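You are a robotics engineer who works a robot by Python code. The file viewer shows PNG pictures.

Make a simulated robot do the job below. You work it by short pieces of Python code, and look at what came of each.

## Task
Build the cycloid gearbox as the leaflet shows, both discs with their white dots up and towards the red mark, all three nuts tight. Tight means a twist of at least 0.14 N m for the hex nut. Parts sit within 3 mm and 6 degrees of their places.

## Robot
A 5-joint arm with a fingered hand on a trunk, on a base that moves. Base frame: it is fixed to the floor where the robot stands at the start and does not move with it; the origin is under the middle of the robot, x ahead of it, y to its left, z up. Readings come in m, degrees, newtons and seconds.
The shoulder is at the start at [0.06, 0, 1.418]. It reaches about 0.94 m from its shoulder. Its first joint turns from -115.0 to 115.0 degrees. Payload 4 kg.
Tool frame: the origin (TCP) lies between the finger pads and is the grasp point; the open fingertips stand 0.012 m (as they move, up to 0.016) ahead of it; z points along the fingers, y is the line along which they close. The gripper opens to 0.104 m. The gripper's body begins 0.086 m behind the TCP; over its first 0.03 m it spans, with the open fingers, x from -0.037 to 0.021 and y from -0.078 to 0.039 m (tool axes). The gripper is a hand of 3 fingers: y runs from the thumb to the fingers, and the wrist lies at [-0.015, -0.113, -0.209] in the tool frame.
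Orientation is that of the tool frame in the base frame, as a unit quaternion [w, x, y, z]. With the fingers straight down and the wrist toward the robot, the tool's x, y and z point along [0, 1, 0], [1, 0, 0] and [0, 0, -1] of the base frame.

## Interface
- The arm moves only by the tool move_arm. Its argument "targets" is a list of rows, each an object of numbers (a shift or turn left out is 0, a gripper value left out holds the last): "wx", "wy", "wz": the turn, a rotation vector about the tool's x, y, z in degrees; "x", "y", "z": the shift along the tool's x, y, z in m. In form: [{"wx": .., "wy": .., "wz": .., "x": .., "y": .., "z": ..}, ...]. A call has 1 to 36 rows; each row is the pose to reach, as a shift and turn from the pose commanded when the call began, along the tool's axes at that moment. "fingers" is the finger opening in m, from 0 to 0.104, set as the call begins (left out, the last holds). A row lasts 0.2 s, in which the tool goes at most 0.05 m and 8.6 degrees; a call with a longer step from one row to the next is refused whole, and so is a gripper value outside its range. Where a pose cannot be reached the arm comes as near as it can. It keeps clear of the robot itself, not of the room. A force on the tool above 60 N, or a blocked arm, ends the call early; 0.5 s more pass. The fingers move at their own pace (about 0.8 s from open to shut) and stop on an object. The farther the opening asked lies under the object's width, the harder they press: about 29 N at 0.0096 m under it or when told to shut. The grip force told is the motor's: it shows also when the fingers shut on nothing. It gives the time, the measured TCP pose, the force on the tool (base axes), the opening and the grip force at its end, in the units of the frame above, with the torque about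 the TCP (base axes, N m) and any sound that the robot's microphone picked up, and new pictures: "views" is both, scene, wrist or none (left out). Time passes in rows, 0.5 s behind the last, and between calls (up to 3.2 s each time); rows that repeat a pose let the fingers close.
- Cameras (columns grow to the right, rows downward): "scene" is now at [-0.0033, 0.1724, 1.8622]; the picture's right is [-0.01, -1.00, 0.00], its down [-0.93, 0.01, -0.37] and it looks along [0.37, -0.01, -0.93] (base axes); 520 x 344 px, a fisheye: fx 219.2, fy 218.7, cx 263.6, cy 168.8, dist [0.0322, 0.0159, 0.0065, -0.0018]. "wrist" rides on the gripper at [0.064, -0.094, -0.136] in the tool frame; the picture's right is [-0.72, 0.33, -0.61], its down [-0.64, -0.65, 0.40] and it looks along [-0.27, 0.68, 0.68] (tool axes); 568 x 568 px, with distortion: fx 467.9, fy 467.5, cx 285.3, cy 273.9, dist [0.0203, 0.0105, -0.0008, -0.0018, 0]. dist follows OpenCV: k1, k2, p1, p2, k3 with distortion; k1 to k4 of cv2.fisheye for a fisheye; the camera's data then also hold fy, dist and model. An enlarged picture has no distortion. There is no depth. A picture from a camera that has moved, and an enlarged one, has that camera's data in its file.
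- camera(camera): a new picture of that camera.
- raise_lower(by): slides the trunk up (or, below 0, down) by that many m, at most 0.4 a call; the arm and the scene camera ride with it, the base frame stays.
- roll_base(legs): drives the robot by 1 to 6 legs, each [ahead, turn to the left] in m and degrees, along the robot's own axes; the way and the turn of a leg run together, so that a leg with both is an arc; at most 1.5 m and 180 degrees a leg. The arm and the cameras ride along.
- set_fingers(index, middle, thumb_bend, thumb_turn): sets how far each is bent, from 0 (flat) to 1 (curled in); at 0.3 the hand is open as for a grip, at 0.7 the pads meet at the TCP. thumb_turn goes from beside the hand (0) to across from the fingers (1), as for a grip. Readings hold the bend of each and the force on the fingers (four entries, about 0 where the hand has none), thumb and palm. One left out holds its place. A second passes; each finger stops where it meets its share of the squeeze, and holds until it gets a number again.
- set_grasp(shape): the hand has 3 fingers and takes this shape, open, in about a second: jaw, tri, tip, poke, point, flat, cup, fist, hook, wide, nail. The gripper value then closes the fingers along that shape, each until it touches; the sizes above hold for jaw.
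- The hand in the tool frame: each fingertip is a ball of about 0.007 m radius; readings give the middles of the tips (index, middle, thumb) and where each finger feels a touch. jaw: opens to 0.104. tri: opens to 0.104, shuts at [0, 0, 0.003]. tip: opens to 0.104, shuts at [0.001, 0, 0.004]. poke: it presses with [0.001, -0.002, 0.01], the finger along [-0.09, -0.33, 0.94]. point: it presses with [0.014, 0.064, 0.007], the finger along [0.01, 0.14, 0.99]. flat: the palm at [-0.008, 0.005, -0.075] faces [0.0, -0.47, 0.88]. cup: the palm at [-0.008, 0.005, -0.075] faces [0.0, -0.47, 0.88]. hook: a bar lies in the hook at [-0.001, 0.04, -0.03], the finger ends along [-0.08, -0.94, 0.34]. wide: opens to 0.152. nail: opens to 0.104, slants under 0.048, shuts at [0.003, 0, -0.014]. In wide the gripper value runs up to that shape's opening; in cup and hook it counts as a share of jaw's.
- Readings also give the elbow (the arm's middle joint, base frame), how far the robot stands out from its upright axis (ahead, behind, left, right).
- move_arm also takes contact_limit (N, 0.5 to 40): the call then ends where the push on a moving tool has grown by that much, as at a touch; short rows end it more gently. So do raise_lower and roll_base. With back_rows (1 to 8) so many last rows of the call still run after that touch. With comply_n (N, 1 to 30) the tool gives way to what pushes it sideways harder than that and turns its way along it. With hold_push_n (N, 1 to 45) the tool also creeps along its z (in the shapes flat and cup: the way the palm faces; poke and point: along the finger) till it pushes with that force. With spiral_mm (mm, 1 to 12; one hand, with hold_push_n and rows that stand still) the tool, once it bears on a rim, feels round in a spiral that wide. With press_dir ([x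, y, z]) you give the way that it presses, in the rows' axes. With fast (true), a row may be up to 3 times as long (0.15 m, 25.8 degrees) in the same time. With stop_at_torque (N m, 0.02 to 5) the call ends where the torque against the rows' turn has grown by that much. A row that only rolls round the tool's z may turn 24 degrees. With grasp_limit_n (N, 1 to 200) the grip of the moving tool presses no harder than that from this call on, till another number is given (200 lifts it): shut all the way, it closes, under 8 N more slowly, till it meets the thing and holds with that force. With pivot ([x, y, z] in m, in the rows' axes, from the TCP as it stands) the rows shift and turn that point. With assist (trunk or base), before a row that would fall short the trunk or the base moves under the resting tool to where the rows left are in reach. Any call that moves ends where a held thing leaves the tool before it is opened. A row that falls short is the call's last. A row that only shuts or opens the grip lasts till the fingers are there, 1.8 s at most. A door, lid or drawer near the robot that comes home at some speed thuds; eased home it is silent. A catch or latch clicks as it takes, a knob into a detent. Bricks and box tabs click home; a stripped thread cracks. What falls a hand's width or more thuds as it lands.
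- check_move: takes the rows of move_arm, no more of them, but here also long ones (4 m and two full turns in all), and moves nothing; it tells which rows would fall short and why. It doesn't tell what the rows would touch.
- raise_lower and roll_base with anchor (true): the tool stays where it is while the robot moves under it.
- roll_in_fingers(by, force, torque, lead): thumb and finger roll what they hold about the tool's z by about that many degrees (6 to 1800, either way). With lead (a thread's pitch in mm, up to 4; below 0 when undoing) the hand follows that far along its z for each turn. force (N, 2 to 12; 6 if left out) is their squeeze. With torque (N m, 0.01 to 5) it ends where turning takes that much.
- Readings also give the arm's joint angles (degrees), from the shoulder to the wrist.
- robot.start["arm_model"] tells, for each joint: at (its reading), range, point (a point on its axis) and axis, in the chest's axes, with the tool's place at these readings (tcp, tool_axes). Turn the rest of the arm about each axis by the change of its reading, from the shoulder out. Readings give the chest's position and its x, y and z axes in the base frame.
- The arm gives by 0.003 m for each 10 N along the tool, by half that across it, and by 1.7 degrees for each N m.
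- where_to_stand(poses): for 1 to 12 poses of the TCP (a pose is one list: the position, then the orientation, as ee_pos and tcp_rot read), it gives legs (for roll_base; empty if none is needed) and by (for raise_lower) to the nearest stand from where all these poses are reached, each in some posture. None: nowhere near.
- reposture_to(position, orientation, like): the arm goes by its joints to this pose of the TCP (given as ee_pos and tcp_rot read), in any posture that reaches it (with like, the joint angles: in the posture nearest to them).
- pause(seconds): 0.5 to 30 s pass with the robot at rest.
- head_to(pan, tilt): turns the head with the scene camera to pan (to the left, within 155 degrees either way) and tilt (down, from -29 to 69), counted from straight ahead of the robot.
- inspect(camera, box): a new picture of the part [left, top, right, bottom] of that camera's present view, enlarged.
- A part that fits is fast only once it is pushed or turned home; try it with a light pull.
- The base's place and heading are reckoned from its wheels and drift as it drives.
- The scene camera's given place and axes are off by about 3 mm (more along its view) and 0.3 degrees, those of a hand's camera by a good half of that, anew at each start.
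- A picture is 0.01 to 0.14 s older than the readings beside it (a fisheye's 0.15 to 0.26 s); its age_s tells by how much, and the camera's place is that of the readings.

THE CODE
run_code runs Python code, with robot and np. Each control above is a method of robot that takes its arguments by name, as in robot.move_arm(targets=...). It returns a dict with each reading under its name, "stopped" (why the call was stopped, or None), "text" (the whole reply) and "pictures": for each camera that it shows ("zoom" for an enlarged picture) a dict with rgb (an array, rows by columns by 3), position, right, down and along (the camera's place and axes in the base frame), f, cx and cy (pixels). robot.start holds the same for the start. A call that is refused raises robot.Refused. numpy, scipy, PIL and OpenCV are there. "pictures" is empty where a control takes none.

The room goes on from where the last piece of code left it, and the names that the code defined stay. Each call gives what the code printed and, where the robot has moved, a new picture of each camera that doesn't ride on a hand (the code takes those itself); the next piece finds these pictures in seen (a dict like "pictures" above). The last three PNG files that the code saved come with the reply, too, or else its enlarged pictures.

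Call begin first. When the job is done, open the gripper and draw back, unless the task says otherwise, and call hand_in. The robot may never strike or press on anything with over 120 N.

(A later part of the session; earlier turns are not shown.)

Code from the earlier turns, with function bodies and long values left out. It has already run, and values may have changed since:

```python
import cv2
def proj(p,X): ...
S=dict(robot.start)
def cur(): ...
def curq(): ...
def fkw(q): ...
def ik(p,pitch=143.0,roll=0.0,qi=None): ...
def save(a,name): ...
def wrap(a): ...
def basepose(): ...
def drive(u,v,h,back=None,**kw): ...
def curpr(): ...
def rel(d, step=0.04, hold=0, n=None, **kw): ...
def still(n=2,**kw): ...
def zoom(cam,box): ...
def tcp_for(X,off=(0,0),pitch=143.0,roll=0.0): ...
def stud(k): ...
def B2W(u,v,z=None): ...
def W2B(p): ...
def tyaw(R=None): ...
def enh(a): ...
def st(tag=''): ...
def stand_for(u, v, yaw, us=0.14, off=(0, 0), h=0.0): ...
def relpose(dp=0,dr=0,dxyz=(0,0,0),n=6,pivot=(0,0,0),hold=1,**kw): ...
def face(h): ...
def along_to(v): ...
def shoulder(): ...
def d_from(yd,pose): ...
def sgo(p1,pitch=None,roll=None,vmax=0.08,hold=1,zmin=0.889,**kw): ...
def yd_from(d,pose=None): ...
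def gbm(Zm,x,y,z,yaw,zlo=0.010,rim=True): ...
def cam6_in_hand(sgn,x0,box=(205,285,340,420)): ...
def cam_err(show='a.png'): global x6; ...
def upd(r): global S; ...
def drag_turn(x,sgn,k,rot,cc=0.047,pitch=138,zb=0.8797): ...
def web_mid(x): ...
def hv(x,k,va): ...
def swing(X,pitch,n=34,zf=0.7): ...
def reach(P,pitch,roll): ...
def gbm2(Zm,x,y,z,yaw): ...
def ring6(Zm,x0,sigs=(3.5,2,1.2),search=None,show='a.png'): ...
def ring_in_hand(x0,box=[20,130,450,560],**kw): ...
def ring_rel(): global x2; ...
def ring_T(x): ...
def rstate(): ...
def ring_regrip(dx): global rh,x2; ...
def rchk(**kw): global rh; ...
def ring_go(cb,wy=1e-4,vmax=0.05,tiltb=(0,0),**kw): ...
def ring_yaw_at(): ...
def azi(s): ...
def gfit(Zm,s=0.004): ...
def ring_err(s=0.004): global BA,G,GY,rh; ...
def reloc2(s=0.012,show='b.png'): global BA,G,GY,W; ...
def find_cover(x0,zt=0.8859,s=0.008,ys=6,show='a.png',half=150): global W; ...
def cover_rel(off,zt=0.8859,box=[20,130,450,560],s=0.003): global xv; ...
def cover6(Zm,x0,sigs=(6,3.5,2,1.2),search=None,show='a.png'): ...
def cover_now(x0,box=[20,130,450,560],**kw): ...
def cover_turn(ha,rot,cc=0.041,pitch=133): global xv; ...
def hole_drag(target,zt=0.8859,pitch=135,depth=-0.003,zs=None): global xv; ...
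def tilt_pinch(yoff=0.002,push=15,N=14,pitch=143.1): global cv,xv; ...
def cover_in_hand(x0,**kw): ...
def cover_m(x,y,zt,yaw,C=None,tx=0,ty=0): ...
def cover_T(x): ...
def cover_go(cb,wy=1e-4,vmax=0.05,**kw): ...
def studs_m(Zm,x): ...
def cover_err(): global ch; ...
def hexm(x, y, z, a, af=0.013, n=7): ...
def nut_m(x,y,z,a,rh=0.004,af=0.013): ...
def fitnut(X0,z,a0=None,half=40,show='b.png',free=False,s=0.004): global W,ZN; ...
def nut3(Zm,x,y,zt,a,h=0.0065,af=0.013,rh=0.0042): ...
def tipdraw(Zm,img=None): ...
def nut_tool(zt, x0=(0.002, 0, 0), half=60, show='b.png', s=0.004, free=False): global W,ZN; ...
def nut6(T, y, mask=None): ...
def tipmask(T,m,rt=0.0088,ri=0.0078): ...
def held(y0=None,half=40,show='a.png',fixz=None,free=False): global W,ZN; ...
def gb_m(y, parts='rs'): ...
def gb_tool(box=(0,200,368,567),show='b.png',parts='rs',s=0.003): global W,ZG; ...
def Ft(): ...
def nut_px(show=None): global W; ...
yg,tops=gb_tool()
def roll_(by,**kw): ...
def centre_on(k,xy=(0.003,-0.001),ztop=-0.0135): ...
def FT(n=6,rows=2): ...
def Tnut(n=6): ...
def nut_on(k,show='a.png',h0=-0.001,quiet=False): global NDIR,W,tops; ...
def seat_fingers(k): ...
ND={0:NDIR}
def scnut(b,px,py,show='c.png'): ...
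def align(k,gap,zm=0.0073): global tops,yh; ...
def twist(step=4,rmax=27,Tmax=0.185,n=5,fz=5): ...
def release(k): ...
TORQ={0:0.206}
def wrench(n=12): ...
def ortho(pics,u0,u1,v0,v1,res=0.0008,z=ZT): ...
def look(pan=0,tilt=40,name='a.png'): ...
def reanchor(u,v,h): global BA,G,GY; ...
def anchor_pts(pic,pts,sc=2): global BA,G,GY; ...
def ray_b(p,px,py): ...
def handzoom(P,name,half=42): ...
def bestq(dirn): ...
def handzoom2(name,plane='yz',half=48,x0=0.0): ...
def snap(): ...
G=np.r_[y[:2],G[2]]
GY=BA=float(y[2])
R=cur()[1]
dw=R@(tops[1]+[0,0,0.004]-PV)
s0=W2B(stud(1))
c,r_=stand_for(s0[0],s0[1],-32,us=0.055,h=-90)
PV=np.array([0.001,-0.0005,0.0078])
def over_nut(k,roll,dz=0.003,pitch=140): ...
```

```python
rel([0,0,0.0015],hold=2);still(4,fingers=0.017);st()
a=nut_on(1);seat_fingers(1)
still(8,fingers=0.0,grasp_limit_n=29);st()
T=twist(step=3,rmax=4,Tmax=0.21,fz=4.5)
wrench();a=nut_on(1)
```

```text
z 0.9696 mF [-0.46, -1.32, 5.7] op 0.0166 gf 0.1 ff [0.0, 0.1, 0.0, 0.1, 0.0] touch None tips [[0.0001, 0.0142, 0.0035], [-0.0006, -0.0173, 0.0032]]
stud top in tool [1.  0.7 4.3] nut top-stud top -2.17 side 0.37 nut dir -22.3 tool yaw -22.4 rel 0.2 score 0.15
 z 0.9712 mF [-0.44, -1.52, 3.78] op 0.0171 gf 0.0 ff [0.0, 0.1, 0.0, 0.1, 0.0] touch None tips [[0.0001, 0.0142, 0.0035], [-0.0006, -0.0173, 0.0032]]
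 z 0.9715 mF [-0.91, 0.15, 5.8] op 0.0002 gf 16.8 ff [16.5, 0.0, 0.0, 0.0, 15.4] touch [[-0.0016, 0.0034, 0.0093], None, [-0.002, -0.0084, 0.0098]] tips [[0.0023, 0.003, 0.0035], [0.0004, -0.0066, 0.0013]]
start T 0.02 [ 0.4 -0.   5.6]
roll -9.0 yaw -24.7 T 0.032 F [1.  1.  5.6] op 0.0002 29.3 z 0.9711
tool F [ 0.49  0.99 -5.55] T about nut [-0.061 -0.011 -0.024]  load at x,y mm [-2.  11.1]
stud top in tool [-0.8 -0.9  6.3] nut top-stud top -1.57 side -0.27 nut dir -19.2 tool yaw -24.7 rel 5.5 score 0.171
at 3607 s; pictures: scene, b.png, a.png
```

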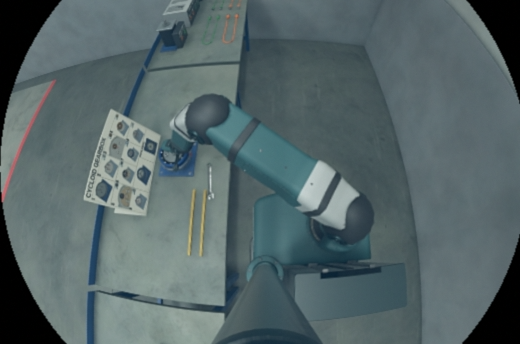

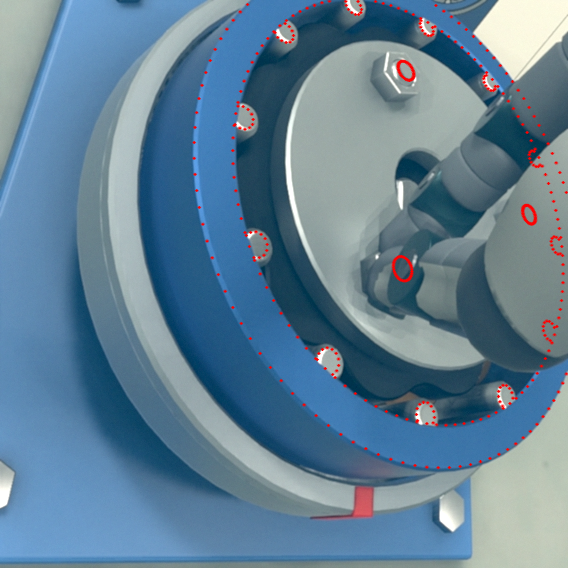

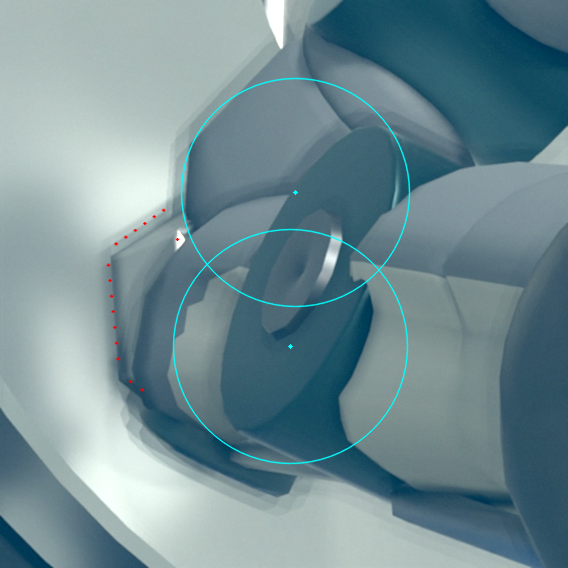

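```python
still(5,fingers=0.024);rel([0,0,0.03],n=4,hold=1)
r=upd(robot.set_grasp(shape='nail'));still(6,fingers=0.021);st()
PV=np.array([0.0028,-0.001,-0.0105])
def over_nut(k,roll,dz=0.003,pitch=143):
    X=np.r_[stud(k),G[2]+0.0295+0.00325]
    if cur()[0][2]<0.972 : rel([0,0,0.975-cur()[0][2]],hold=1)
    sgo(tcp_for(X+[0,0,0.022],PV,pitch,roll),pitch,roll)
    sgo(tcp_for(X+[0,0,0.012],PV,pitch,roll),pitch,roll,vmax=0.04)
    a=nut_on(k)
    R=cur()[1];c=tops[k]+R.T@np.array([0,0,-0.005]);dw=R@(c-PV);rel([dw[0],dw[1],dw[2]+dz],n=3,hold=2)
    return nut_on(k)
def twist(step=3,rmax=27,Tmax=0.2,n=6,fz=4.5,omin=0.0018):
    T,F=Tnut(n);print('start T',round(T,3),F.round(1))
    while curpr()[1]+step<=rmax and T<Tmax and np.linalg.norm(F)<16:
        dxy=np.clip(F[:2]*0.00012,-0.0006,0.0006);dz=np.clip((F[2]-fz)*0.0001,-0.0004,0.0004)
        r=relpose(dr=step,dxyz=(dxy[0],dxy[1],dz),pivot=PV,n=3,hold=2);T,F=Tnut(n)
        print('roll',curpr()[1],'yaw',round(wrap(tyaw()-GY),1),'T',round(T,3),'F',F.round(1),'op',S['opening'],S['grasp_force'],'z',S['ee_pos'][2])
        if r['stopped'] or S['opening']<omin: break
    return T
a=over_nut(1,-12)
seat_fingers(1);a=nut_on(1)
still(8,fingers=0.0,grasp_limit_n=29);st()
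T=twist(step=3,rmax=16,Tmax=0.24)
wrench();a=nut_on(1)
```

```text
z 1.0021 mF [0.0, 0.01, -0.06] op 0.0207 gf 0.2 ff [0.0, 0.1, 0.0, 0.0, 0.0] touch None tips [[0.0035, 0.0179, -0.0125], [0.0013, -0.018, -0.015]]
stud top in tool [3.1 2.7 2.2] nut top-stud top -1.81 side 0.34 nut dir -22.7 tool yaw -22.8 rel 0.1 score 0.165
stud top in tool [  3.3  -0.8 -11.9] nut top-stud top -1.64 side 0.1 nut dir -21.8 tool yaw -22.9 rel 1.1 score 0.196
 z 0.9522 mF [0.59, -2.3, 5.11] op 0.0212 gf 0.2 ff [0.9, 0.0, 0.0, 0.1, 0.0] touch [[0.0056, 0.0139, -0.0075], None, None] tips [[0.0029, 0.0183, -0.0136], [0.0013, -0.018, -0.015]]
stud top in tool [  2.9   0.1 -10.5] nut top-stud top -0.79 side 0.91 nut dir -21.3 tool yaw -23.1 rel 1.8 score 0.184
 z 0.9543 mF [-0.81, -2.3, 7.51] op 0.0028 gf 29.3 ff [26.4, 0.1, 0.0, 0.0, 28.6] touch [[-0.0005, 0.0032, -0.0072], None, [0.0019, -0.0092, -0.0078]] tips [[0.0044, 0.0062, -0.013], [0.0025, -0.0129, -0.015]]
start T 0.013 [-1.6 -1.7  8.9]
roll -9.1 yaw -25.2 T 0.108 F [-2.7 -1.8  8.3] op 0.0025 29.0 z 0.9544
roll -5.9 yaw -27.9 T 0.172 F [-1.2 -2.3  7.5] op 0.002 29.0 z 0.9541
roll -3.0 yaw -30.3 T 0.179 F [-0.4 -1.9  5.5] op 0.0011 28.9 z 0.9541
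tool F [-2.73  0.03 -5.7 ] T about nut [-0.01  -0.049 -0.165]  load at x,y mm [-8.6  1.8]
stud top in tool [  2.6  -1.2 -11.1] nut top-stud top -2.34 side -0.02 nut dir -25.6 tool yaw -30.3 rel 4.7 score 0.198
at 3645 s; pictures: scene, b.png, a.png
```

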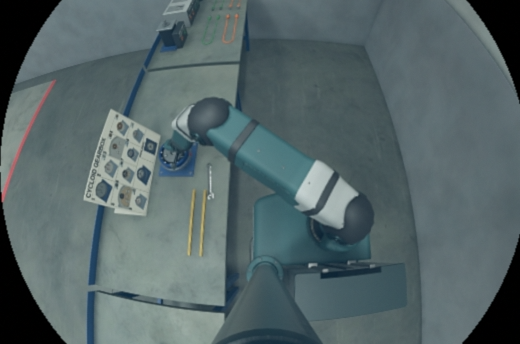

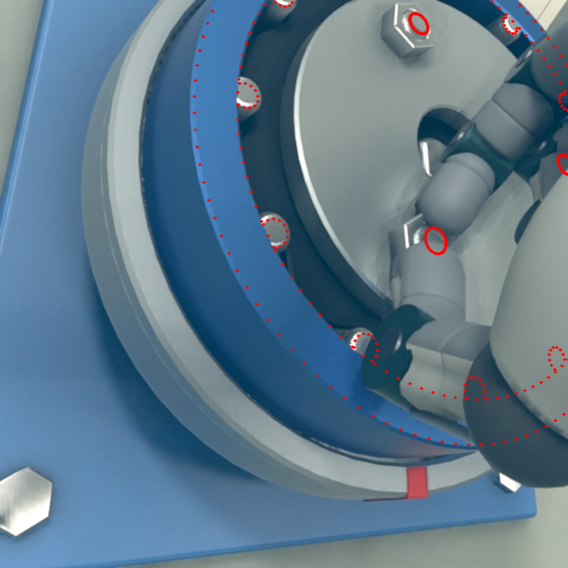

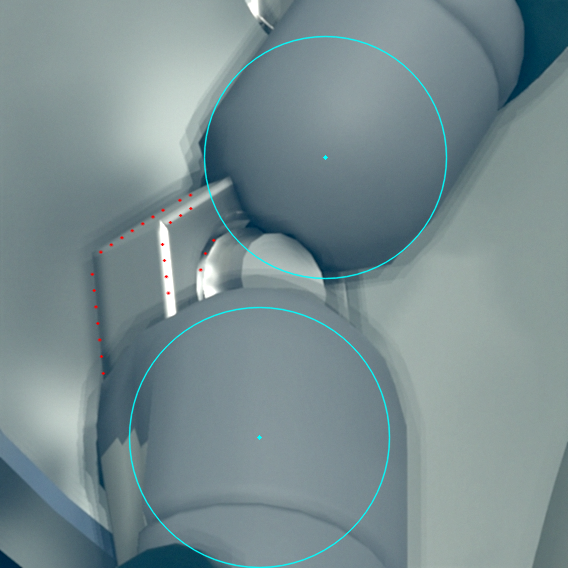

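```python
still(5,fingers=0.020);st()
for i in range(8):
    rel([0,0,-0.0007],hold=3)
    if S['mean force'][2]>4.5: break
st();wrench(16);a=nut_on(1)
SC=robot.camera(camera='scene')['pictures']['scene'];x_,y_=proj(SC,np.r_[stud(1),0.97])[0];b=zoom('scene',[x_-22,y_-22,x_+22,y_+22]);save(cv2.resize(enh(b['rgb']),None,fx=2,fy=2,interpolation=cv2.INTER_CUBIC),'c.png')
```

```text
z 0.9539 mF [-0.4, -1.4, 0.4] op 0.0205 gf 0.0 ff [0.0, 0.0, 0.0, 0.0, 0.0] touch None tips [[0.0029, 0.0171, -0.0138], [0.0025, -0.0182, -0.0156]]
 z 0.9526 mF [-0.25, -1.71, 4.89] op 0.0206 gf 0.0 ff [0.1, 0.0, 0.1, 0.0, 0.0] touch None tips [[0.0029, 0.0171, -0.0138], [0.0025, -0.0182, -0.0156]]
tool F [-1.7   0.11 -5.34] T about nut [-0.054  0.01   0.031]  load at x,y mm [ 1.8 10.2]
stud top in tool [  3.8  -1.3 -13.7] nut top-stud top -1.4 side 0.43 nut dir -25.5 tool yaw -30.5 rel 5.0 score 0.204
at 3657 s; pictures: scene, b.png, a.png, c.png
```

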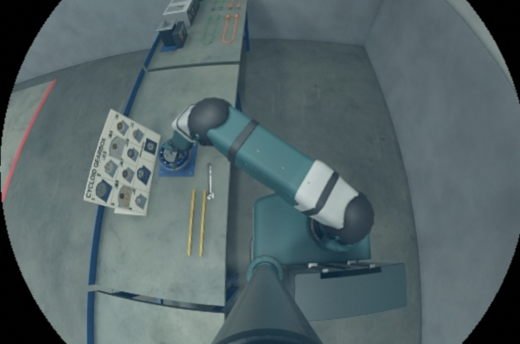

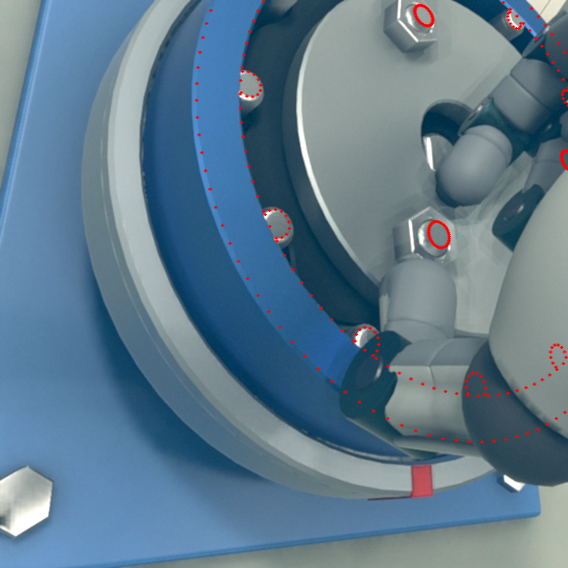

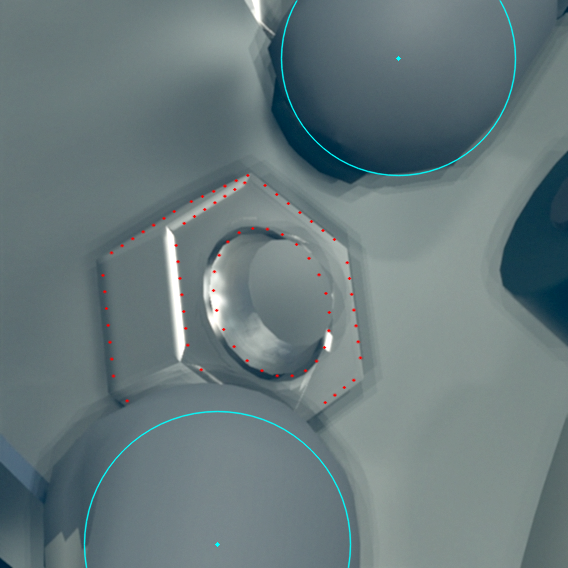

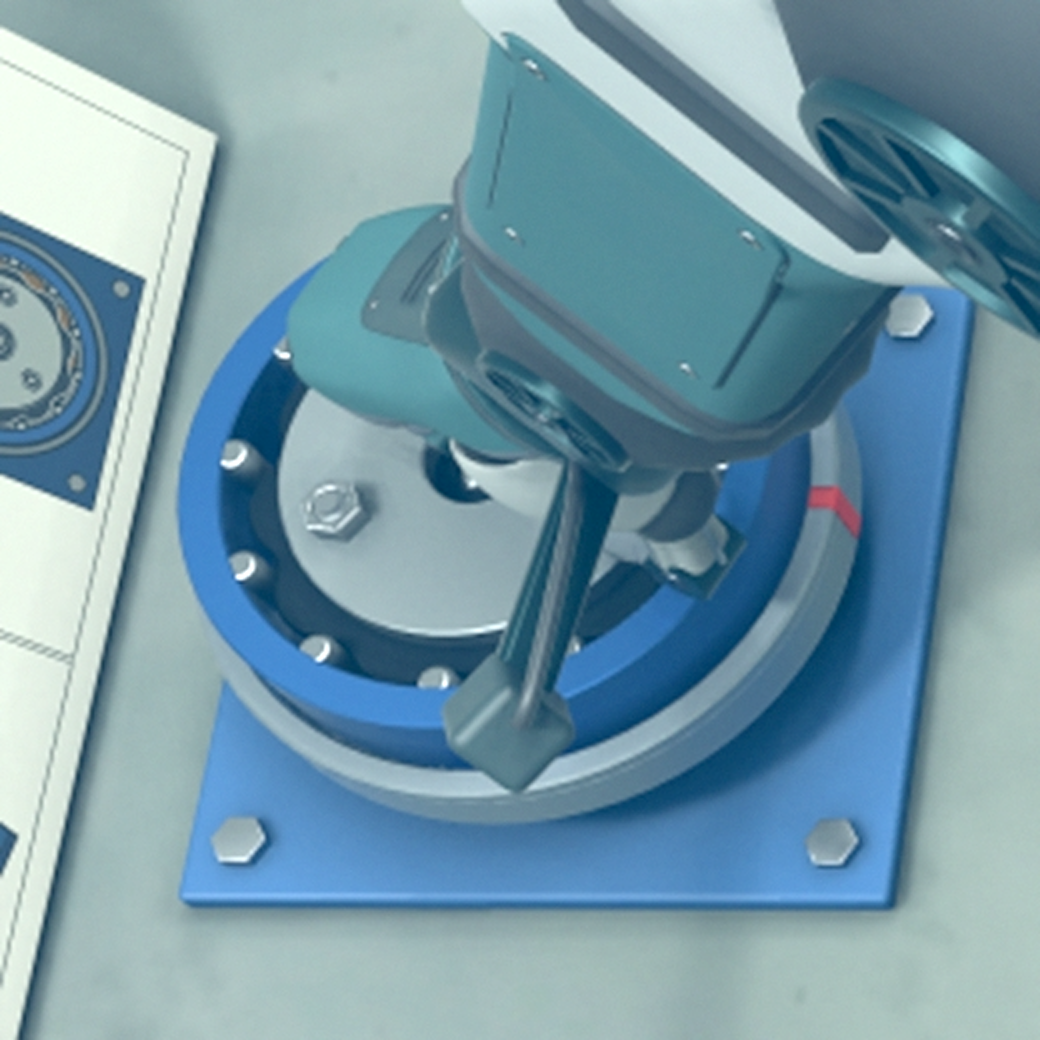

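```python
R=cur()[1];dw=R@(tops[1]+[0,0,0.004]-PV);rel([dw[0],dw[1],0.0008],hold=3);st()
for f in (5,10,15,20):
    still(8,fingers=0.0,grasp_limit_n=f);st(str(f))
a=nut_on(1)
```

```text
z 0.9521 mF [0.15, -1.72, 4.2] op 0.0205 gf 0.0 ff [0.0, 0.0, 0.0, 0.0, 0.0] touch None tips [[0.0029, 0.0171, -0.0138], [0.0025, -0.0182, -0.0156]]
5 z 0.9528 mF [-1.5, -1.1, 6.25] op 0.0067 gf 4.5 ff [3.2, 0.0, 0.0, 0.0, 4.2] touch [[-0.0015, 0.0036, -0.0087], None, [0.0016, -0.0088, -0.0084]] tips [[0.0031, 0.0073, -0.0147], [0.0015, -0.0133, -0.0168]]
10 z 0.9529 mF [0.31, 1.02, 5.93] op 0.0046 gf 4.7 ff [5.8, 0.0, 0.0, 0.0, 8.1] touch [[0.0011, 0.0035, -0.0079], None, [0.0027, -0.0095, -0.0133]] tips [[0.0035, 0.0072, -0.0148], [0.003, -0.0124, -0.0156]]
15 z 0.9529 mF [-0.45, 2.14, 5.73] op 0.0046 gf 5.2 ff [6.0, 0.1, 0.0, 0.1, 8.1] touch [[0.0011, 0.0027, -0.0077], None, [0.0023, -0.0096, -0.012]] tips [[0.0035, 0.0072, -0.0148], [0.003, -0.0124, -0.0156]]
20 z 0.9529 mF [-0.13, 1.89, 6.02] op 0.0046 gf 5.2 ff [6.0, 0.0, 0.0, 0.0, 8.1] touch [[0.0011, 0.0037, -0.0081], None, [0.0036, -0.0095, -0.0127]] tips [[0.0035, 0.0072, -0.0148], [0.003, -0.0124, -0.0156]]
stud top in tool [  2.1  -1.7 -13.2] nut top-stud top -2.48 side -0.11 nut dir -27.8 tool yaw -30.4 rel 2.6 score 0.235
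at 3666 s; pictures: scene, b.png, a.png
```

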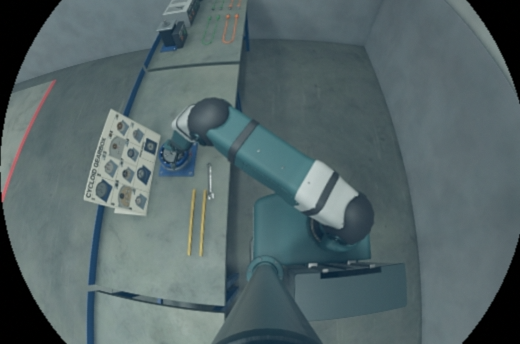

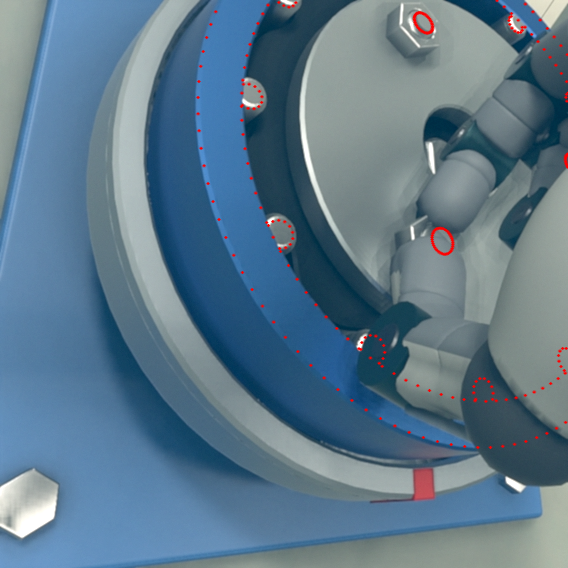

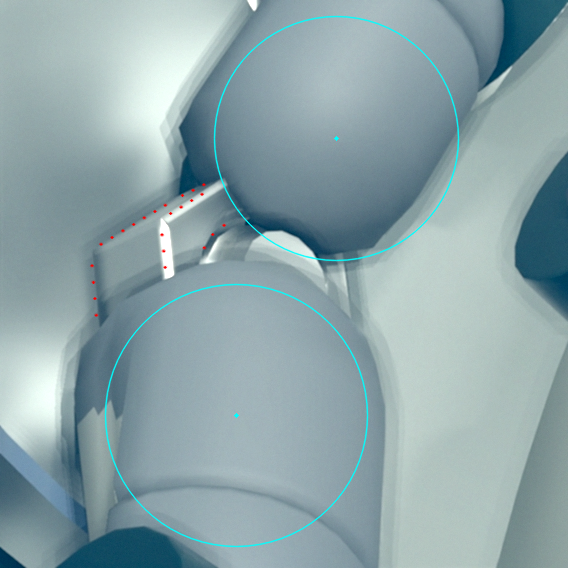

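```python
still(5,fingers=0.020,grasp_limit_n=29)
for i in range(6):
    rel([0,0,0.001],hold=3)
    if S['mean force'][2]<0.5: break
rel([0,0,0.0012],hold=2)
relpose(dr=-9-curpr()[1],pivot=PV,n=3,hold=2)
a=nut_on(1)
R=cur()[1];dw=R@(tops[1]+[0,-0.0005,0.004]-PV);rel([dw[0],dw[1],0],hold=3);st()
still(8,fingers=0.0,grasp_limit_n=29);st()
T=twist(step=3,rmax=10,Tmax=0.22,fz=0,omin=0.001)
wrench();st();a=nut_on(1)
```

```text
stud top in tool [  2.3  -1.7 -10.3] nut top-stud top -1.58 side -0.15 nut dir -28.0 tool yaw -25.3 rel -2.7 score 0.18
 z 0.9546 mF [-0.11, -0.06, -0.04] op 0.0197 gf 0.0 ff [0.0, 0.1, 0.0, 0.0, 0.1] touch None tips [[0.0014, 0.0164, -0.0141], [0.0022, -0.0173, -0.0142]]
 z 0.9555 mF [-0.22, -0.47, 1.78] op 0.0062 gf 20.9 ff [18.6, 0.0, 0.1, 0.0, 20.7] touch [[0.0015, 0.0039, -0.0073], None, [0.0016, -0.009, -0.0082]] tips [[0.0033, 0.0087, -0.0129], [0.0017, -0.0144, -0.015]]
start T 0.018 [-0.9 -0.5  3.5]
roll -6.2 yaw -27.8 T 0.046 F [ 1.3 -1.7  2.7] op 0.0051 28.6 z 0.9558
roll -3.0 yaw -30.5 T 0.085 F [ 1.4 -2.2  3. ] op 0.0052 29.1 z 0.9559
roll 0.0 yaw -33.0 T 0.102 F [ 1.2 -3.4  1.1] op 0.0046 29.1 z 0.956
roll 2.8 yaw -35.3 T 0.174 F [-3.  -2.8  3.5] op 0.0046 28.7 z 0.956
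roll 5.7 yaw -37.9 T 0.183 F [-0.3 -3.2  1.2] op 0.0046 29.0 z 0.956
roll 8.7 yaw -40.3 T 0.188 F [-0.9 -2.4  3. ] op 0.0046 28.3 z 0.9561
tool F [-1.8   0.38 -3.17] T about nut [-0.016 -0.035 -0.181]  load at x,y mm [-11.2   5. ]
 z 0.9561 mF [-0.61, -1.92, 3.0] op 0.0046 gf 29.1 ff [25.4, 0.0, 0.0, 0.0, 27.2] touch [[0.0014, 0.0041, -0.0071], None, [0.005, -0.009, -0.0082]] tips [[0.0025, 0.009, -0.013], [0.0035, -0.0129, -0.0139]]
stud top in tool [ 4.6 -0.1 -7.2] nut top-stud top -1.75 side 0.71 nut dir 27.2 tool yaw -40.4 rel 7.6 score 0.18
at 3711 s; pictures: scene, b.png, a.png
```

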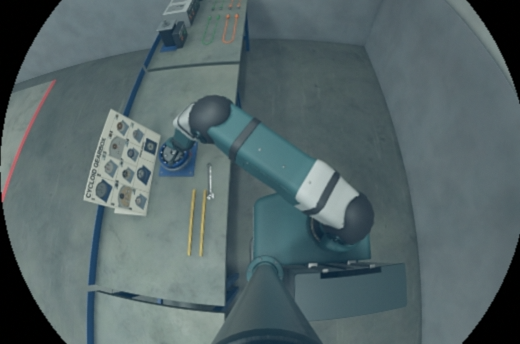

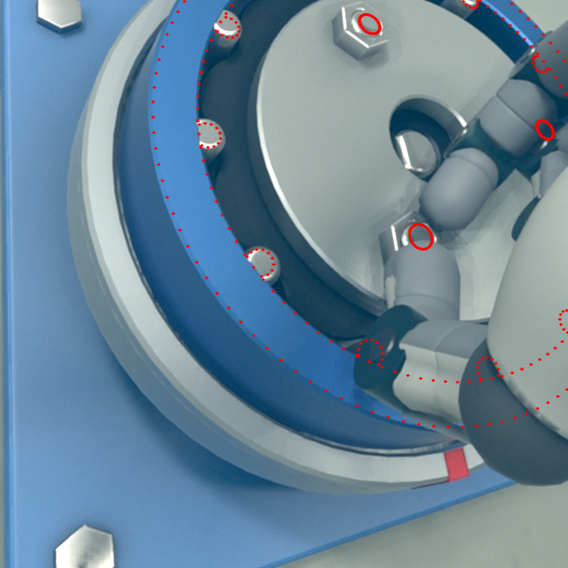

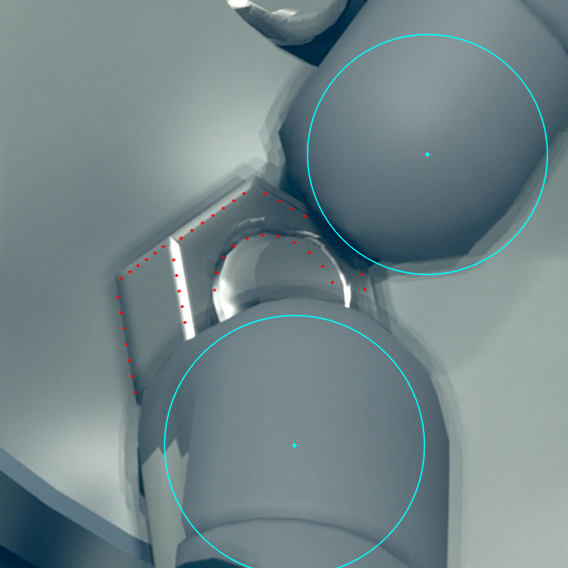

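```python
T=twist(step=3,rmax=22,Tmax=0.215,fz=1,omin=0.002,n=8)
wrench();st();a=nut_on(1)
```

```text
start T 0.132 [-0.4 -1.3  3. ]
roll 11.6 yaw -42.9 T 0.183 F [-0.9 -1.7  0.6] op 0.0046 28.7 z 0.9562
roll 15.0 yaw -45.5 T 0.151 F [-2.3 -1.3  0.6] op 0.004 29.8 z 0.9557
roll 17.6 yaw -47.7 T 0.195 F [-3.5 -2.2  0.5] op 0.0038 28.8 z 0.9557
roll 20.9 yaw -50.5 T 0.211 F [-3.4 -1.2  2.4] op 0.0033 29.6 z 0.9556
tool F [-1.86 -2.33 -3.23] T about nut [-0.06  -0.036 -0.22 ]  load at x,y mm [-11.3  18.5]
 z 0.9562 mF [-3.57, -0.25, 2.98] op 0.0025 gf 28.9 ff [27.3, 0.1, 0.0, 0.0, 32.1] touch [[0.0016, 0.0048, -0.0065], None, [0.0058, -0.0088, -0.007]] tips [[0.0029, 0.0098, -0.0126], [0.0015, -0.0128, -0.0135]]
stud top in tool [ 5.2 -1.  -9.7] nut top-stud top -3.0 side 0.1 nut dir 21.3 tool yaw -50.5 rel 11.8 score 0.197
at 3742 s; pictures: scene, b.png, a.png
```

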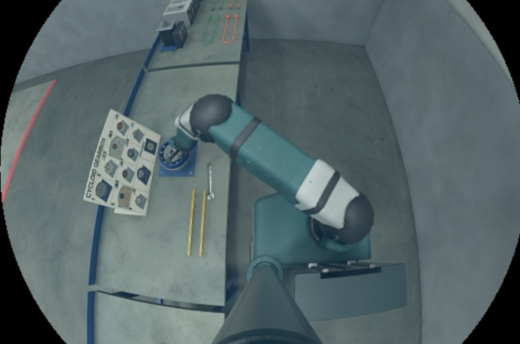

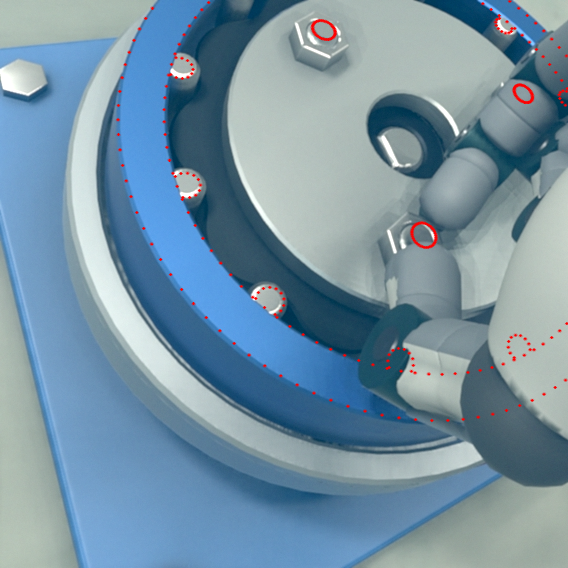

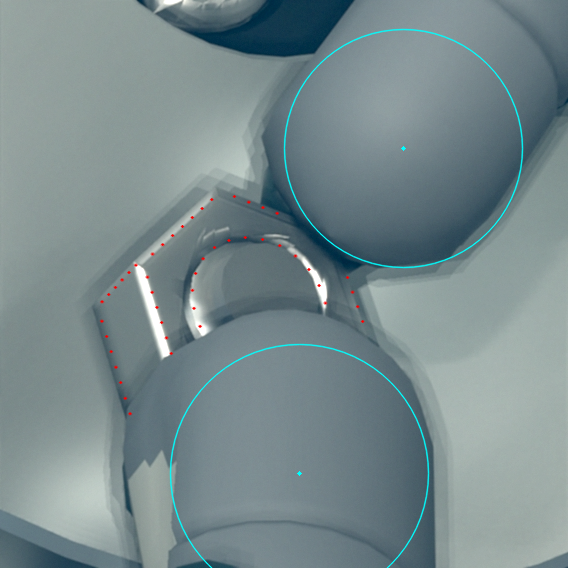

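```python
release(1);TORQ[1]=0.215;print(ND)
sgo(B2W(0.55,-0.09,1.05),148,0)
s0=W2B(stud(2));c,r_=stand_for(s0[0],s0[1],-12,us=0.055,h=-90);print(c,r_)
face(-90);along_to(c[1])
sgo(B2W(0.585,-0.15,1.04),152)
reloc2(s=0.014);print(basepose(),shoulder(),curq())
def check_nut(k,Tmax=0.21,span=21,dx=0.0):
    still(4,fingers=0.020,grasp_limit_n=29)
    X=np.r_[stud(k),G[2]+0.033];q,ok=ik(tcp_for(X,PV));az=wrap(tyaw(fkw(q)[1])-GY)
    ro=-((ND[k]-az+30)%60-30)/0.8;print('azimuth',az,'start roll',ro);assert abs(ro)<16
    over_nut(k,ro,dz=0.004)
    R=cur()[1];dw=R@(tops[k]+[dx,-0.0005,0.004]-PV);rel([dw[0],dw[1],0],hold=2)
    for i in range(10):
        still(3)
        if S['mean force'][2]>1.2: break
        rel([0,0,-0.0007],hold=1)
    z0=S['ee_pos'][2];rel([0,0,0.0028],hold=3);print('touch z',z0);st();a=nut_on(k);d0=NDIR
    still(8,fingers=0.0,grasp_limit_n=29);st()
    T=twist(step=3,rmax=ro+span,Tmax=Tmax,fz=1,omin=0.002,n=8)
    wrench();st();release(k);print('nut',k,'turned',(d0-ND[k]+30)%60-30)
check_nut(2,dx=0.0006)
```

```text
stud top in tool [5.9 0.2 0.8] nut top-stud top -0.96 side 0.09 nut dir 22.9 tool yaw -33.4 rel -3.7 score 0.175
{0: np.float64(22.339678018820834), 2: np.float64(-5.942219454477637), 1: np.float64(22.867875564036225)}
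[ 0.055  -0.0017] 0.6026506880919658
base [  0.0584   0.003  -90.546 ] None
reloc [ 2.162  -1.9961] -0.4327137321511767 0.23143659517010515
[  0.0555   0.001  -90.1133] [ 0.0545 -0.0598  1.3608] [-78.8  46.4 108.2  -2.5   0. ]
azimuth -12.4403289499393 start roll -8.122636869327078
stud top in tool [ 4.8 -0.9 -1.6] nut top-stud top -1.49 side 0.53 nut dir -5.7 tool yaw -5.3 rel -0.4 score 0.201
stud top in tool [  2.7  -1.  -11.3] nut top-stud top -1.4 side 0.13 nut dir -5.8 tool yaw -5.3 rel -0.6 score 0.212
touch z 0.9521
 z 0.9562 mF [0.33, -0.1, 0.07] op 0.0195 gf 0.1 ff [0.0, 0.0, 0.0, 0.1, 0.0] touch None tips [[0.0023, 0.0173, -0.0126], [0.0019, -0.018, -0.0151]]
stud top in tool [  1.7  -0.9 -10.9] nut top-stud top -1.42 side 0.14 nut dir -5.0 tool yaw -5.2 rel 0.2 score 0.221
 z 0.957 mF [0.4, 0.52, 1.45] op 0.0059 gf 22.0 ff [20.4, 0.1, 0.1, 0.0, 19.2] touch [[-0.0005, 0.0041, -0.0083], None, [-0.001, -0.0089, -0.0073]] tips [[0.0038, 0.0094, -0.0126], [0.0016, -0.0135, -0.0144]]
start T 0.032 [0.8 2.1 3.3]
roll -5.4 yaw -7.7 T 0.1 F [ 0.6 -2.1  5.2] op 0.0034 29.1 z 0.9574
roll -2.5 yaw -10.0 T 0.14 F [ 0.9 -1.1  3.1] op 0.0027 28.9 z 0.9568
roll 0.4 yaw -12.5 T 0.178 F [-0.8 -2.8  3.7] op 0.0026 28.8 z 0.9569
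roll 3.5 yaw -15.2 T 0.206 F [ 1.9 -1.3  3.3] op 0.0027 28.5 z 0.9569
roll 6.4 yaw -17.8 T 0.217 F [1.9 0.2 3.4] op 0.0027 28.9 z 0.9582
tool F [ 0.62  1.94 -3.35] T about nut [-0.096 -0.026 -0.216]  load at x,y mm [-7.6 28.5]
 z 0.9582 mF [2.1, 0.66, 2.92] op 0.0027 gf 28.7 ff [29.6, 0.1, 0.0, 0.0, 27.6] touch [[-0.0012, 0.0051, -0.0061], None, [0.001, -0.0079, -0.0071]] tips [[0.0034, 0.0101, -0.0118], [0.0032, -0.0131, -0.0145]]
stud top in tool [ 2.8 -0.3 -1.1] nut top-stud top -1.77 side 0.58 nut dir -9.5 tool yaw -12.6 rel 3.2 score 0.196
nut 2 turned 4.447397131967051
at 3815 s; pictures: scene, a.png, b.png, c.png
```

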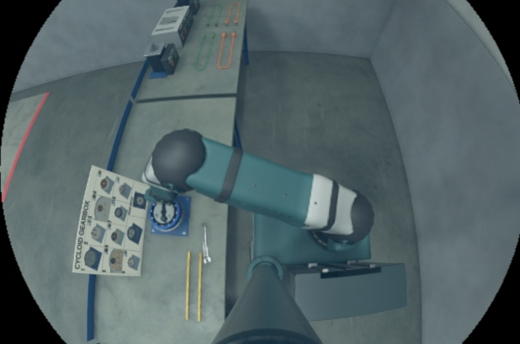

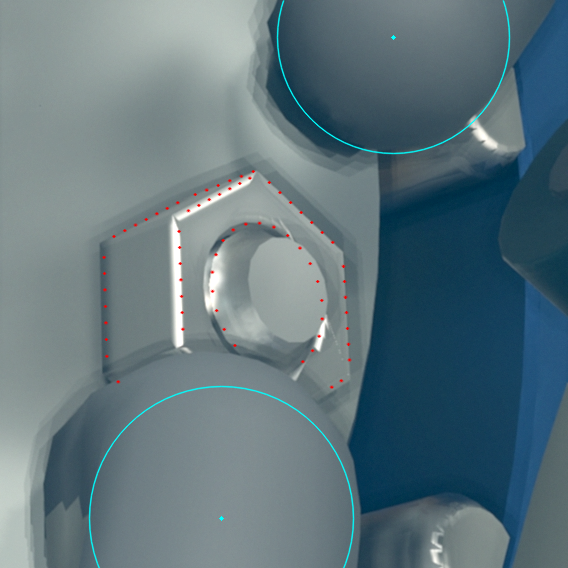

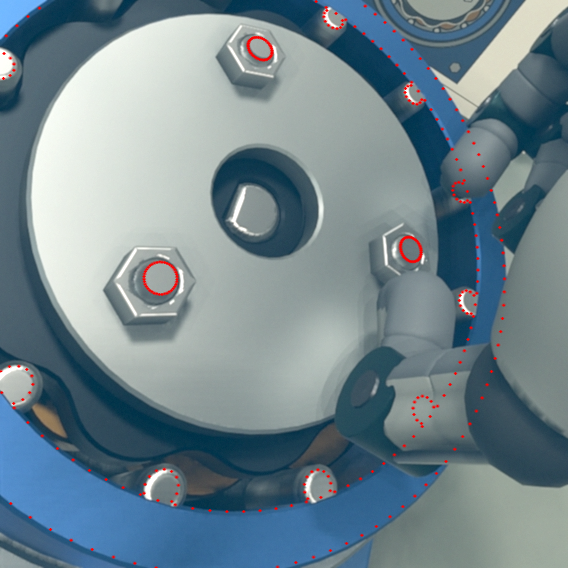

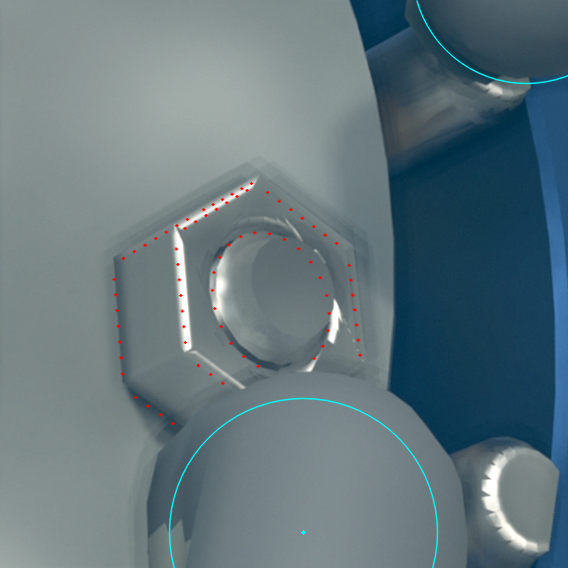

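```python
TORQ[2]=0.216
sgo(B2W(0.54,-0.15,1.05),148,0)
s0=W2B(stud(0));c,r_=stand_for(s0[0],s0[1],15.5,us=0.055,h=-68);print(c,r_)
drive(c[0],c[1],-68,back=False)
sgo(B2W(0.585,-0.17,1.04),152)
reloc2(s=0.014);print(basepose(),shoulder(),curq())
check_nut(1,Tmax=0.215)
check_nut(0,Tmax=0.2)
print(ND)
```

```text
[ 0.0325 -0.2537] 0.6496820822601236
legs [[0.0, -5.048], [0.256, 0.0], [0.0, 27.161]]
base [  0.034   -0.2507 -67.4133] None
reloc [0.7405 1.8999] 0.06058222967457638 0.2732959352569299
[  0.0328  -0.2518 -67.5739] [ 0.0532 -0.3091  1.3626] [-80.8  47.3 105.9  -1.2  -0.5]
azimuth 16.673423149612262 start roll -7.743065518029955
stud top in tool [ 5.   0.5 -2.4] nut top-stud top -2.29 side 0.24 nut dir 23.6 tool yaw 23.0 rel 0.6 score 0.19
stud top in tool [  2.8  -1.9 -10.6] nut top-stud top -2.04 side -0.32 nut dir 22.9 tool yaw 23.2 rel -0.3 score 0.186
touch z 0.9531
 z 0.9537 mF [-0.23, -0.07, 0.12] op 0.0207 gf 0.0 ff [0.1, 0.1, 0.0, 0.1, 0.1] touch None tips [[0.0033, 0.0179, -0.014], [0.0027, -0.0178, -0.0155]]
stud top in tool [  3.   -0.1 -12. ] nut top-stud top -1.7 side -0.07 nut dir 23.2 tool yaw 23.1 rel 0.1 score 0.21
 z 0.9563 mF [1.02, -1.01, 1.73] op 0.006 gf 29.2 ff [25.0, 0.0, 0.0, 0.0, 25.7] touch [[0.0004, 0.0046, -0.0073], None, [0.0013, -0.0078, -0.0089]] tips [[0.003, 0.0102, -0.013], [0.0022, -0.0132, -0.0144]]
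start T 0.031 [ 1.9 -2.7  2.6]
roll -4.8 yaw 20.7 T 0.063 F [1.6 2.3 0.9] op 0.0059 29.4 z 0.9564
roll -1.7 yaw 18.4 T 0.069 F [ 0.2 -0.2  3.5] op 0.0061 29.0 z 0.9564
roll 1.1 yaw 15.7 T 0.159 F [ 1.1 -2.6  1.1] op 0.0056 28.7 z 0.9558
roll 4.1 yaw 13.2 T 0.195 F [ 2.5 -5.8  1.1] op 0.0057 29.0 z 0.9559
roll 7.0 yaw 10.8 T 0.259 F [ 3.1 -7.5  3.1] op 0.0057 29.5 z 0.9559
tool F [-9.01  0.22 -3.94] T about nut [ 0.006 -0.017 -0.261]  load at x,y mm [-4.3 -1.5]
 z 0.9559 mF [3.37, -8.69, 2.95] op 0.0056 gf 28.5 ff [25.7, 0.1, 0.0, 0.1, 30.2] touch [[0.0004, 0.0052, -0.0066], None, [0.0045, -0.009, -0.0078]] tips [[0.0038, 0.0104, -0.0125], [0.0039, -0.0142, -0.0149]]
stud top in tool [ 3.6 -1.3 -4.2] nut top-stud top -2.72 side 0.14 nut dir 20.9 tool yaw 16.2 rel 4.7 score 0.204
nut 1 turned 2.233471291086026
azimuth 15.219310289423191 start roll -8.900459661747053
stud top in tool [ 3.3 -1.5 -3.1] nut top-stud top -1.87 side 0.21 nut dir 22.1 tool yaw 22.5 rel -0.4 score 0.183
stud top in tool [  2.5  -0.3 -11.8] nut top-stud top -1.33 side -0.08 nut dir 22.7 tool yaw 22.5 rel 0.2 score 0.167
touch z 0.9518
 z 0.9535 mF [0.12, 0.2, -0.02] op 0.0198 gf 0.1 ff [0.0, 0.1, 0.0, 0.0, 0.0] touch None tips [[0.0034, 0.0167, -0.0129], [0.002, -0.0177, -0.0152]]
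stud top in tool [  2.1  -0.7 -12.7] nut top-stud top -1.33 side -0.07 nut dir 23.2 tool yaw 22.7 rel 0.5 score 0.176
 z 0.955 mF [0.97, -0.5, 1.19] op 0.0058 gf 28.9 ff [24.6, 0.0, 0.1, 0.0, 24.5] touch [[0.0002, 0.0049, -0.0072], None, [0.0007, -0.0076, -0.0088]] tips [[0.0041, 0.0101, -0.0123], [0.0027, -0.0136, -0.0145]]
start T -0.025 [ 1.5 -1.5  2.4]
roll -5.9 yaw 20.3 T 0.019 F [ 2.4 -0.4  2.6] op 0.0058 29.2 z 0.955
roll -2.7 yaw 17.6 T 0.07 F [ 3.  -1.5  2.6] op 0.0058 29.0 z 0.9555
roll 0.0 yaw 15.4 T 0.173 F [ 1.2 -4.   3.1] op 0.0058 29.2 z 0.9554
roll 3.3 yaw 12.5 T 0.174 F [ 3.7 -2.9  0.8] op 0.0057 28.7 z 0.9556
roll 6.0 yaw 10.1 T 0.2 F [ 1.7 -3.8  1.2] op 0.0057 28.7 z 0.9556
tool F [-3.57  0.35 -1.34] T about nut [ 0.008 -0.023 -0.179]  load at x,y mm [-16.8  -6.3]
 z 0.9556 mF [1.32, -3.68, 0.97] op 0.0055 gf 28.9 ff [23.9, 0.0, 0.1, 0.1, 26.2] touch [[0.0004, 0.0044, -0.0064], None, [0.005, -0.0092, -0.0094]] tips [[0.0041, 0.0101, -0.0123], [0.0027, -0.0127, -0.0157]]
stud top in tool [ 5.  -0.8 -2.5] nut top-stud top -1.22 side 0.47 nut dir 15.8 tool yaw 14.7 rel 1.1 score 0.189
nut 0 turned 7.335960607918395
{0: np.float64(15.816698649100502), 2: np.float64(-9.453164100494202), 1: np.float64(20.942241898679228)}
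at 3938 s; pictures: scene, a.png, b.png, c.png
```

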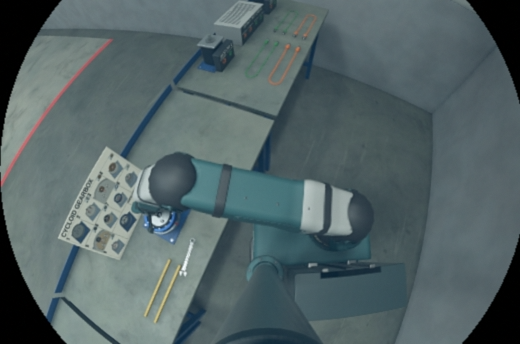

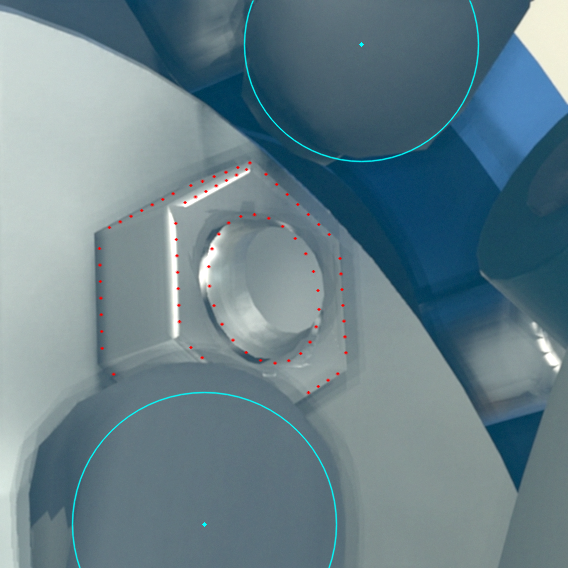

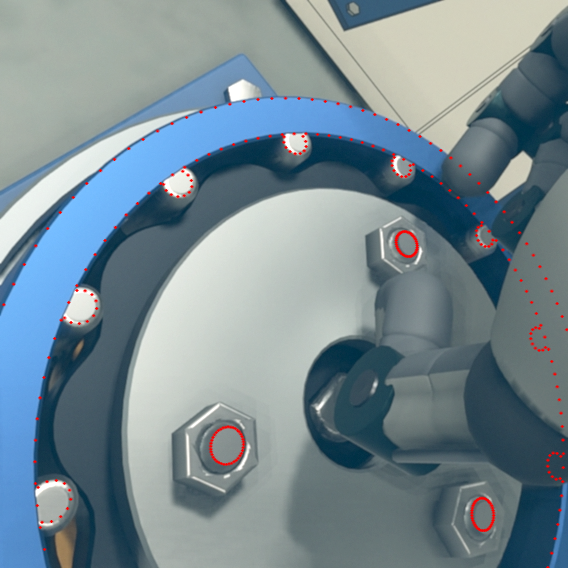

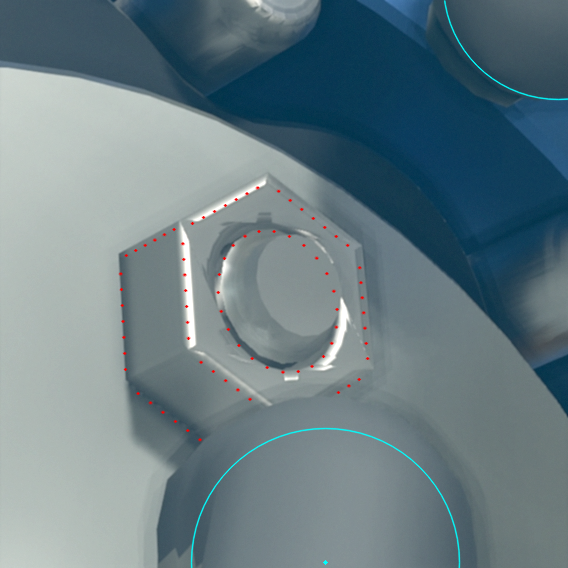

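```python
check_nut(0,Tmax=0.21,span=19)
print(ND)
```

```text
azimuth 15.222190516368386 start roll -0.7431351659151453
stud top in tool [ 3.5 -1.8 -2.3] nut top-stud top -2.07 side 0.16 nut dir 16.1 tool yaw 15.6 rel 0.5 score 0.208
stud top in tool [  3.5  -1.6 -12.3] nut top-stud top -1.33 side -0.05 nut dir 15.9 tool yaw 15.6 rel 0.2 score 0.23
touch z 0.9521
 z 0.9548 mF [-0.1, -0.15, 0.04] op 0.0199 gf 0.1 ff [0.0, 0.0, 0.1, 0.0, 0.0] touch None tips [[0.0023, 0.018, -0.0133], [0.0022, -0.0178, -0.0147]]
stud top in tool [  2.6   1.3 -10.3] nut top-stud top -0.56 side 0.37 nut dir 15.0 tool yaw 16.0 rel -0.9 score 0.208
 z 0.9547 mF [2.0, 0.04, 1.31] op 0.0055 gf 29.4 ff [26.5, 0.0, 0.0, 0.1, 24.9] touch [[-0.0013, 0.0062, -0.0072], None, [-0.0015, -0.0071, -0.0078]] tips [[0.0031, 0.0111, -0.0122], [0.003, -0.0135, -0.0151]]
start T 0.014 [ 2.6 -0.   2.5]
roll 2.0 yaw 13.5 T 0.039 F [0.7 3.3 3. ] op 0.0054 29.0 z 0.9547
roll 4.8 yaw 11.3 T 0.06 F [ 3.  -0.8  3. ] op 0.0054 29.4 z 0.9544
roll 7.9 yaw 8.6 T 0.165 F [1.8 0.4 3. ] op 0.0056 29.2 z 0.9545
roll 10.6 yaw 6.3 T 0.212 F [ 3.3 -3.   2.5] op 0.0059 28.6 z 0.9543
tool F [-4.98  2.59 -3.18] T about nut [-0.019 -0.026 -0.212]  load at x,y mm [-8.1  5.9]
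 z 0.9543 mF [3.96, -4.08, 2.17] op 0.0059 gf 28.6 ff [25.2, 0.1, 0.0, 0.0, 26.0] touch [[0.0002, 0.0045, -0.0075], None, [0.0042, -0.009, -0.0088]] tips [[0.0029, 0.0105, -0.0125], [0.0019, -0.0131, -0.0153]]
stud top in tool [ 2.6 -0.5 -3.4] nut top-stud top -2.09 side 0.23 nut dir 14.0 tool yaw 15.1 rel -1.2 score 0.196
nut 0 turned 1.079063167740287
{0: np.float64(13.954903953360258), 2: np.float64(-9.453164100494202), 1: np.float64(20.942241898679228)}
at 3989 s; pictures: scene, a.png, b.png, c.png
```

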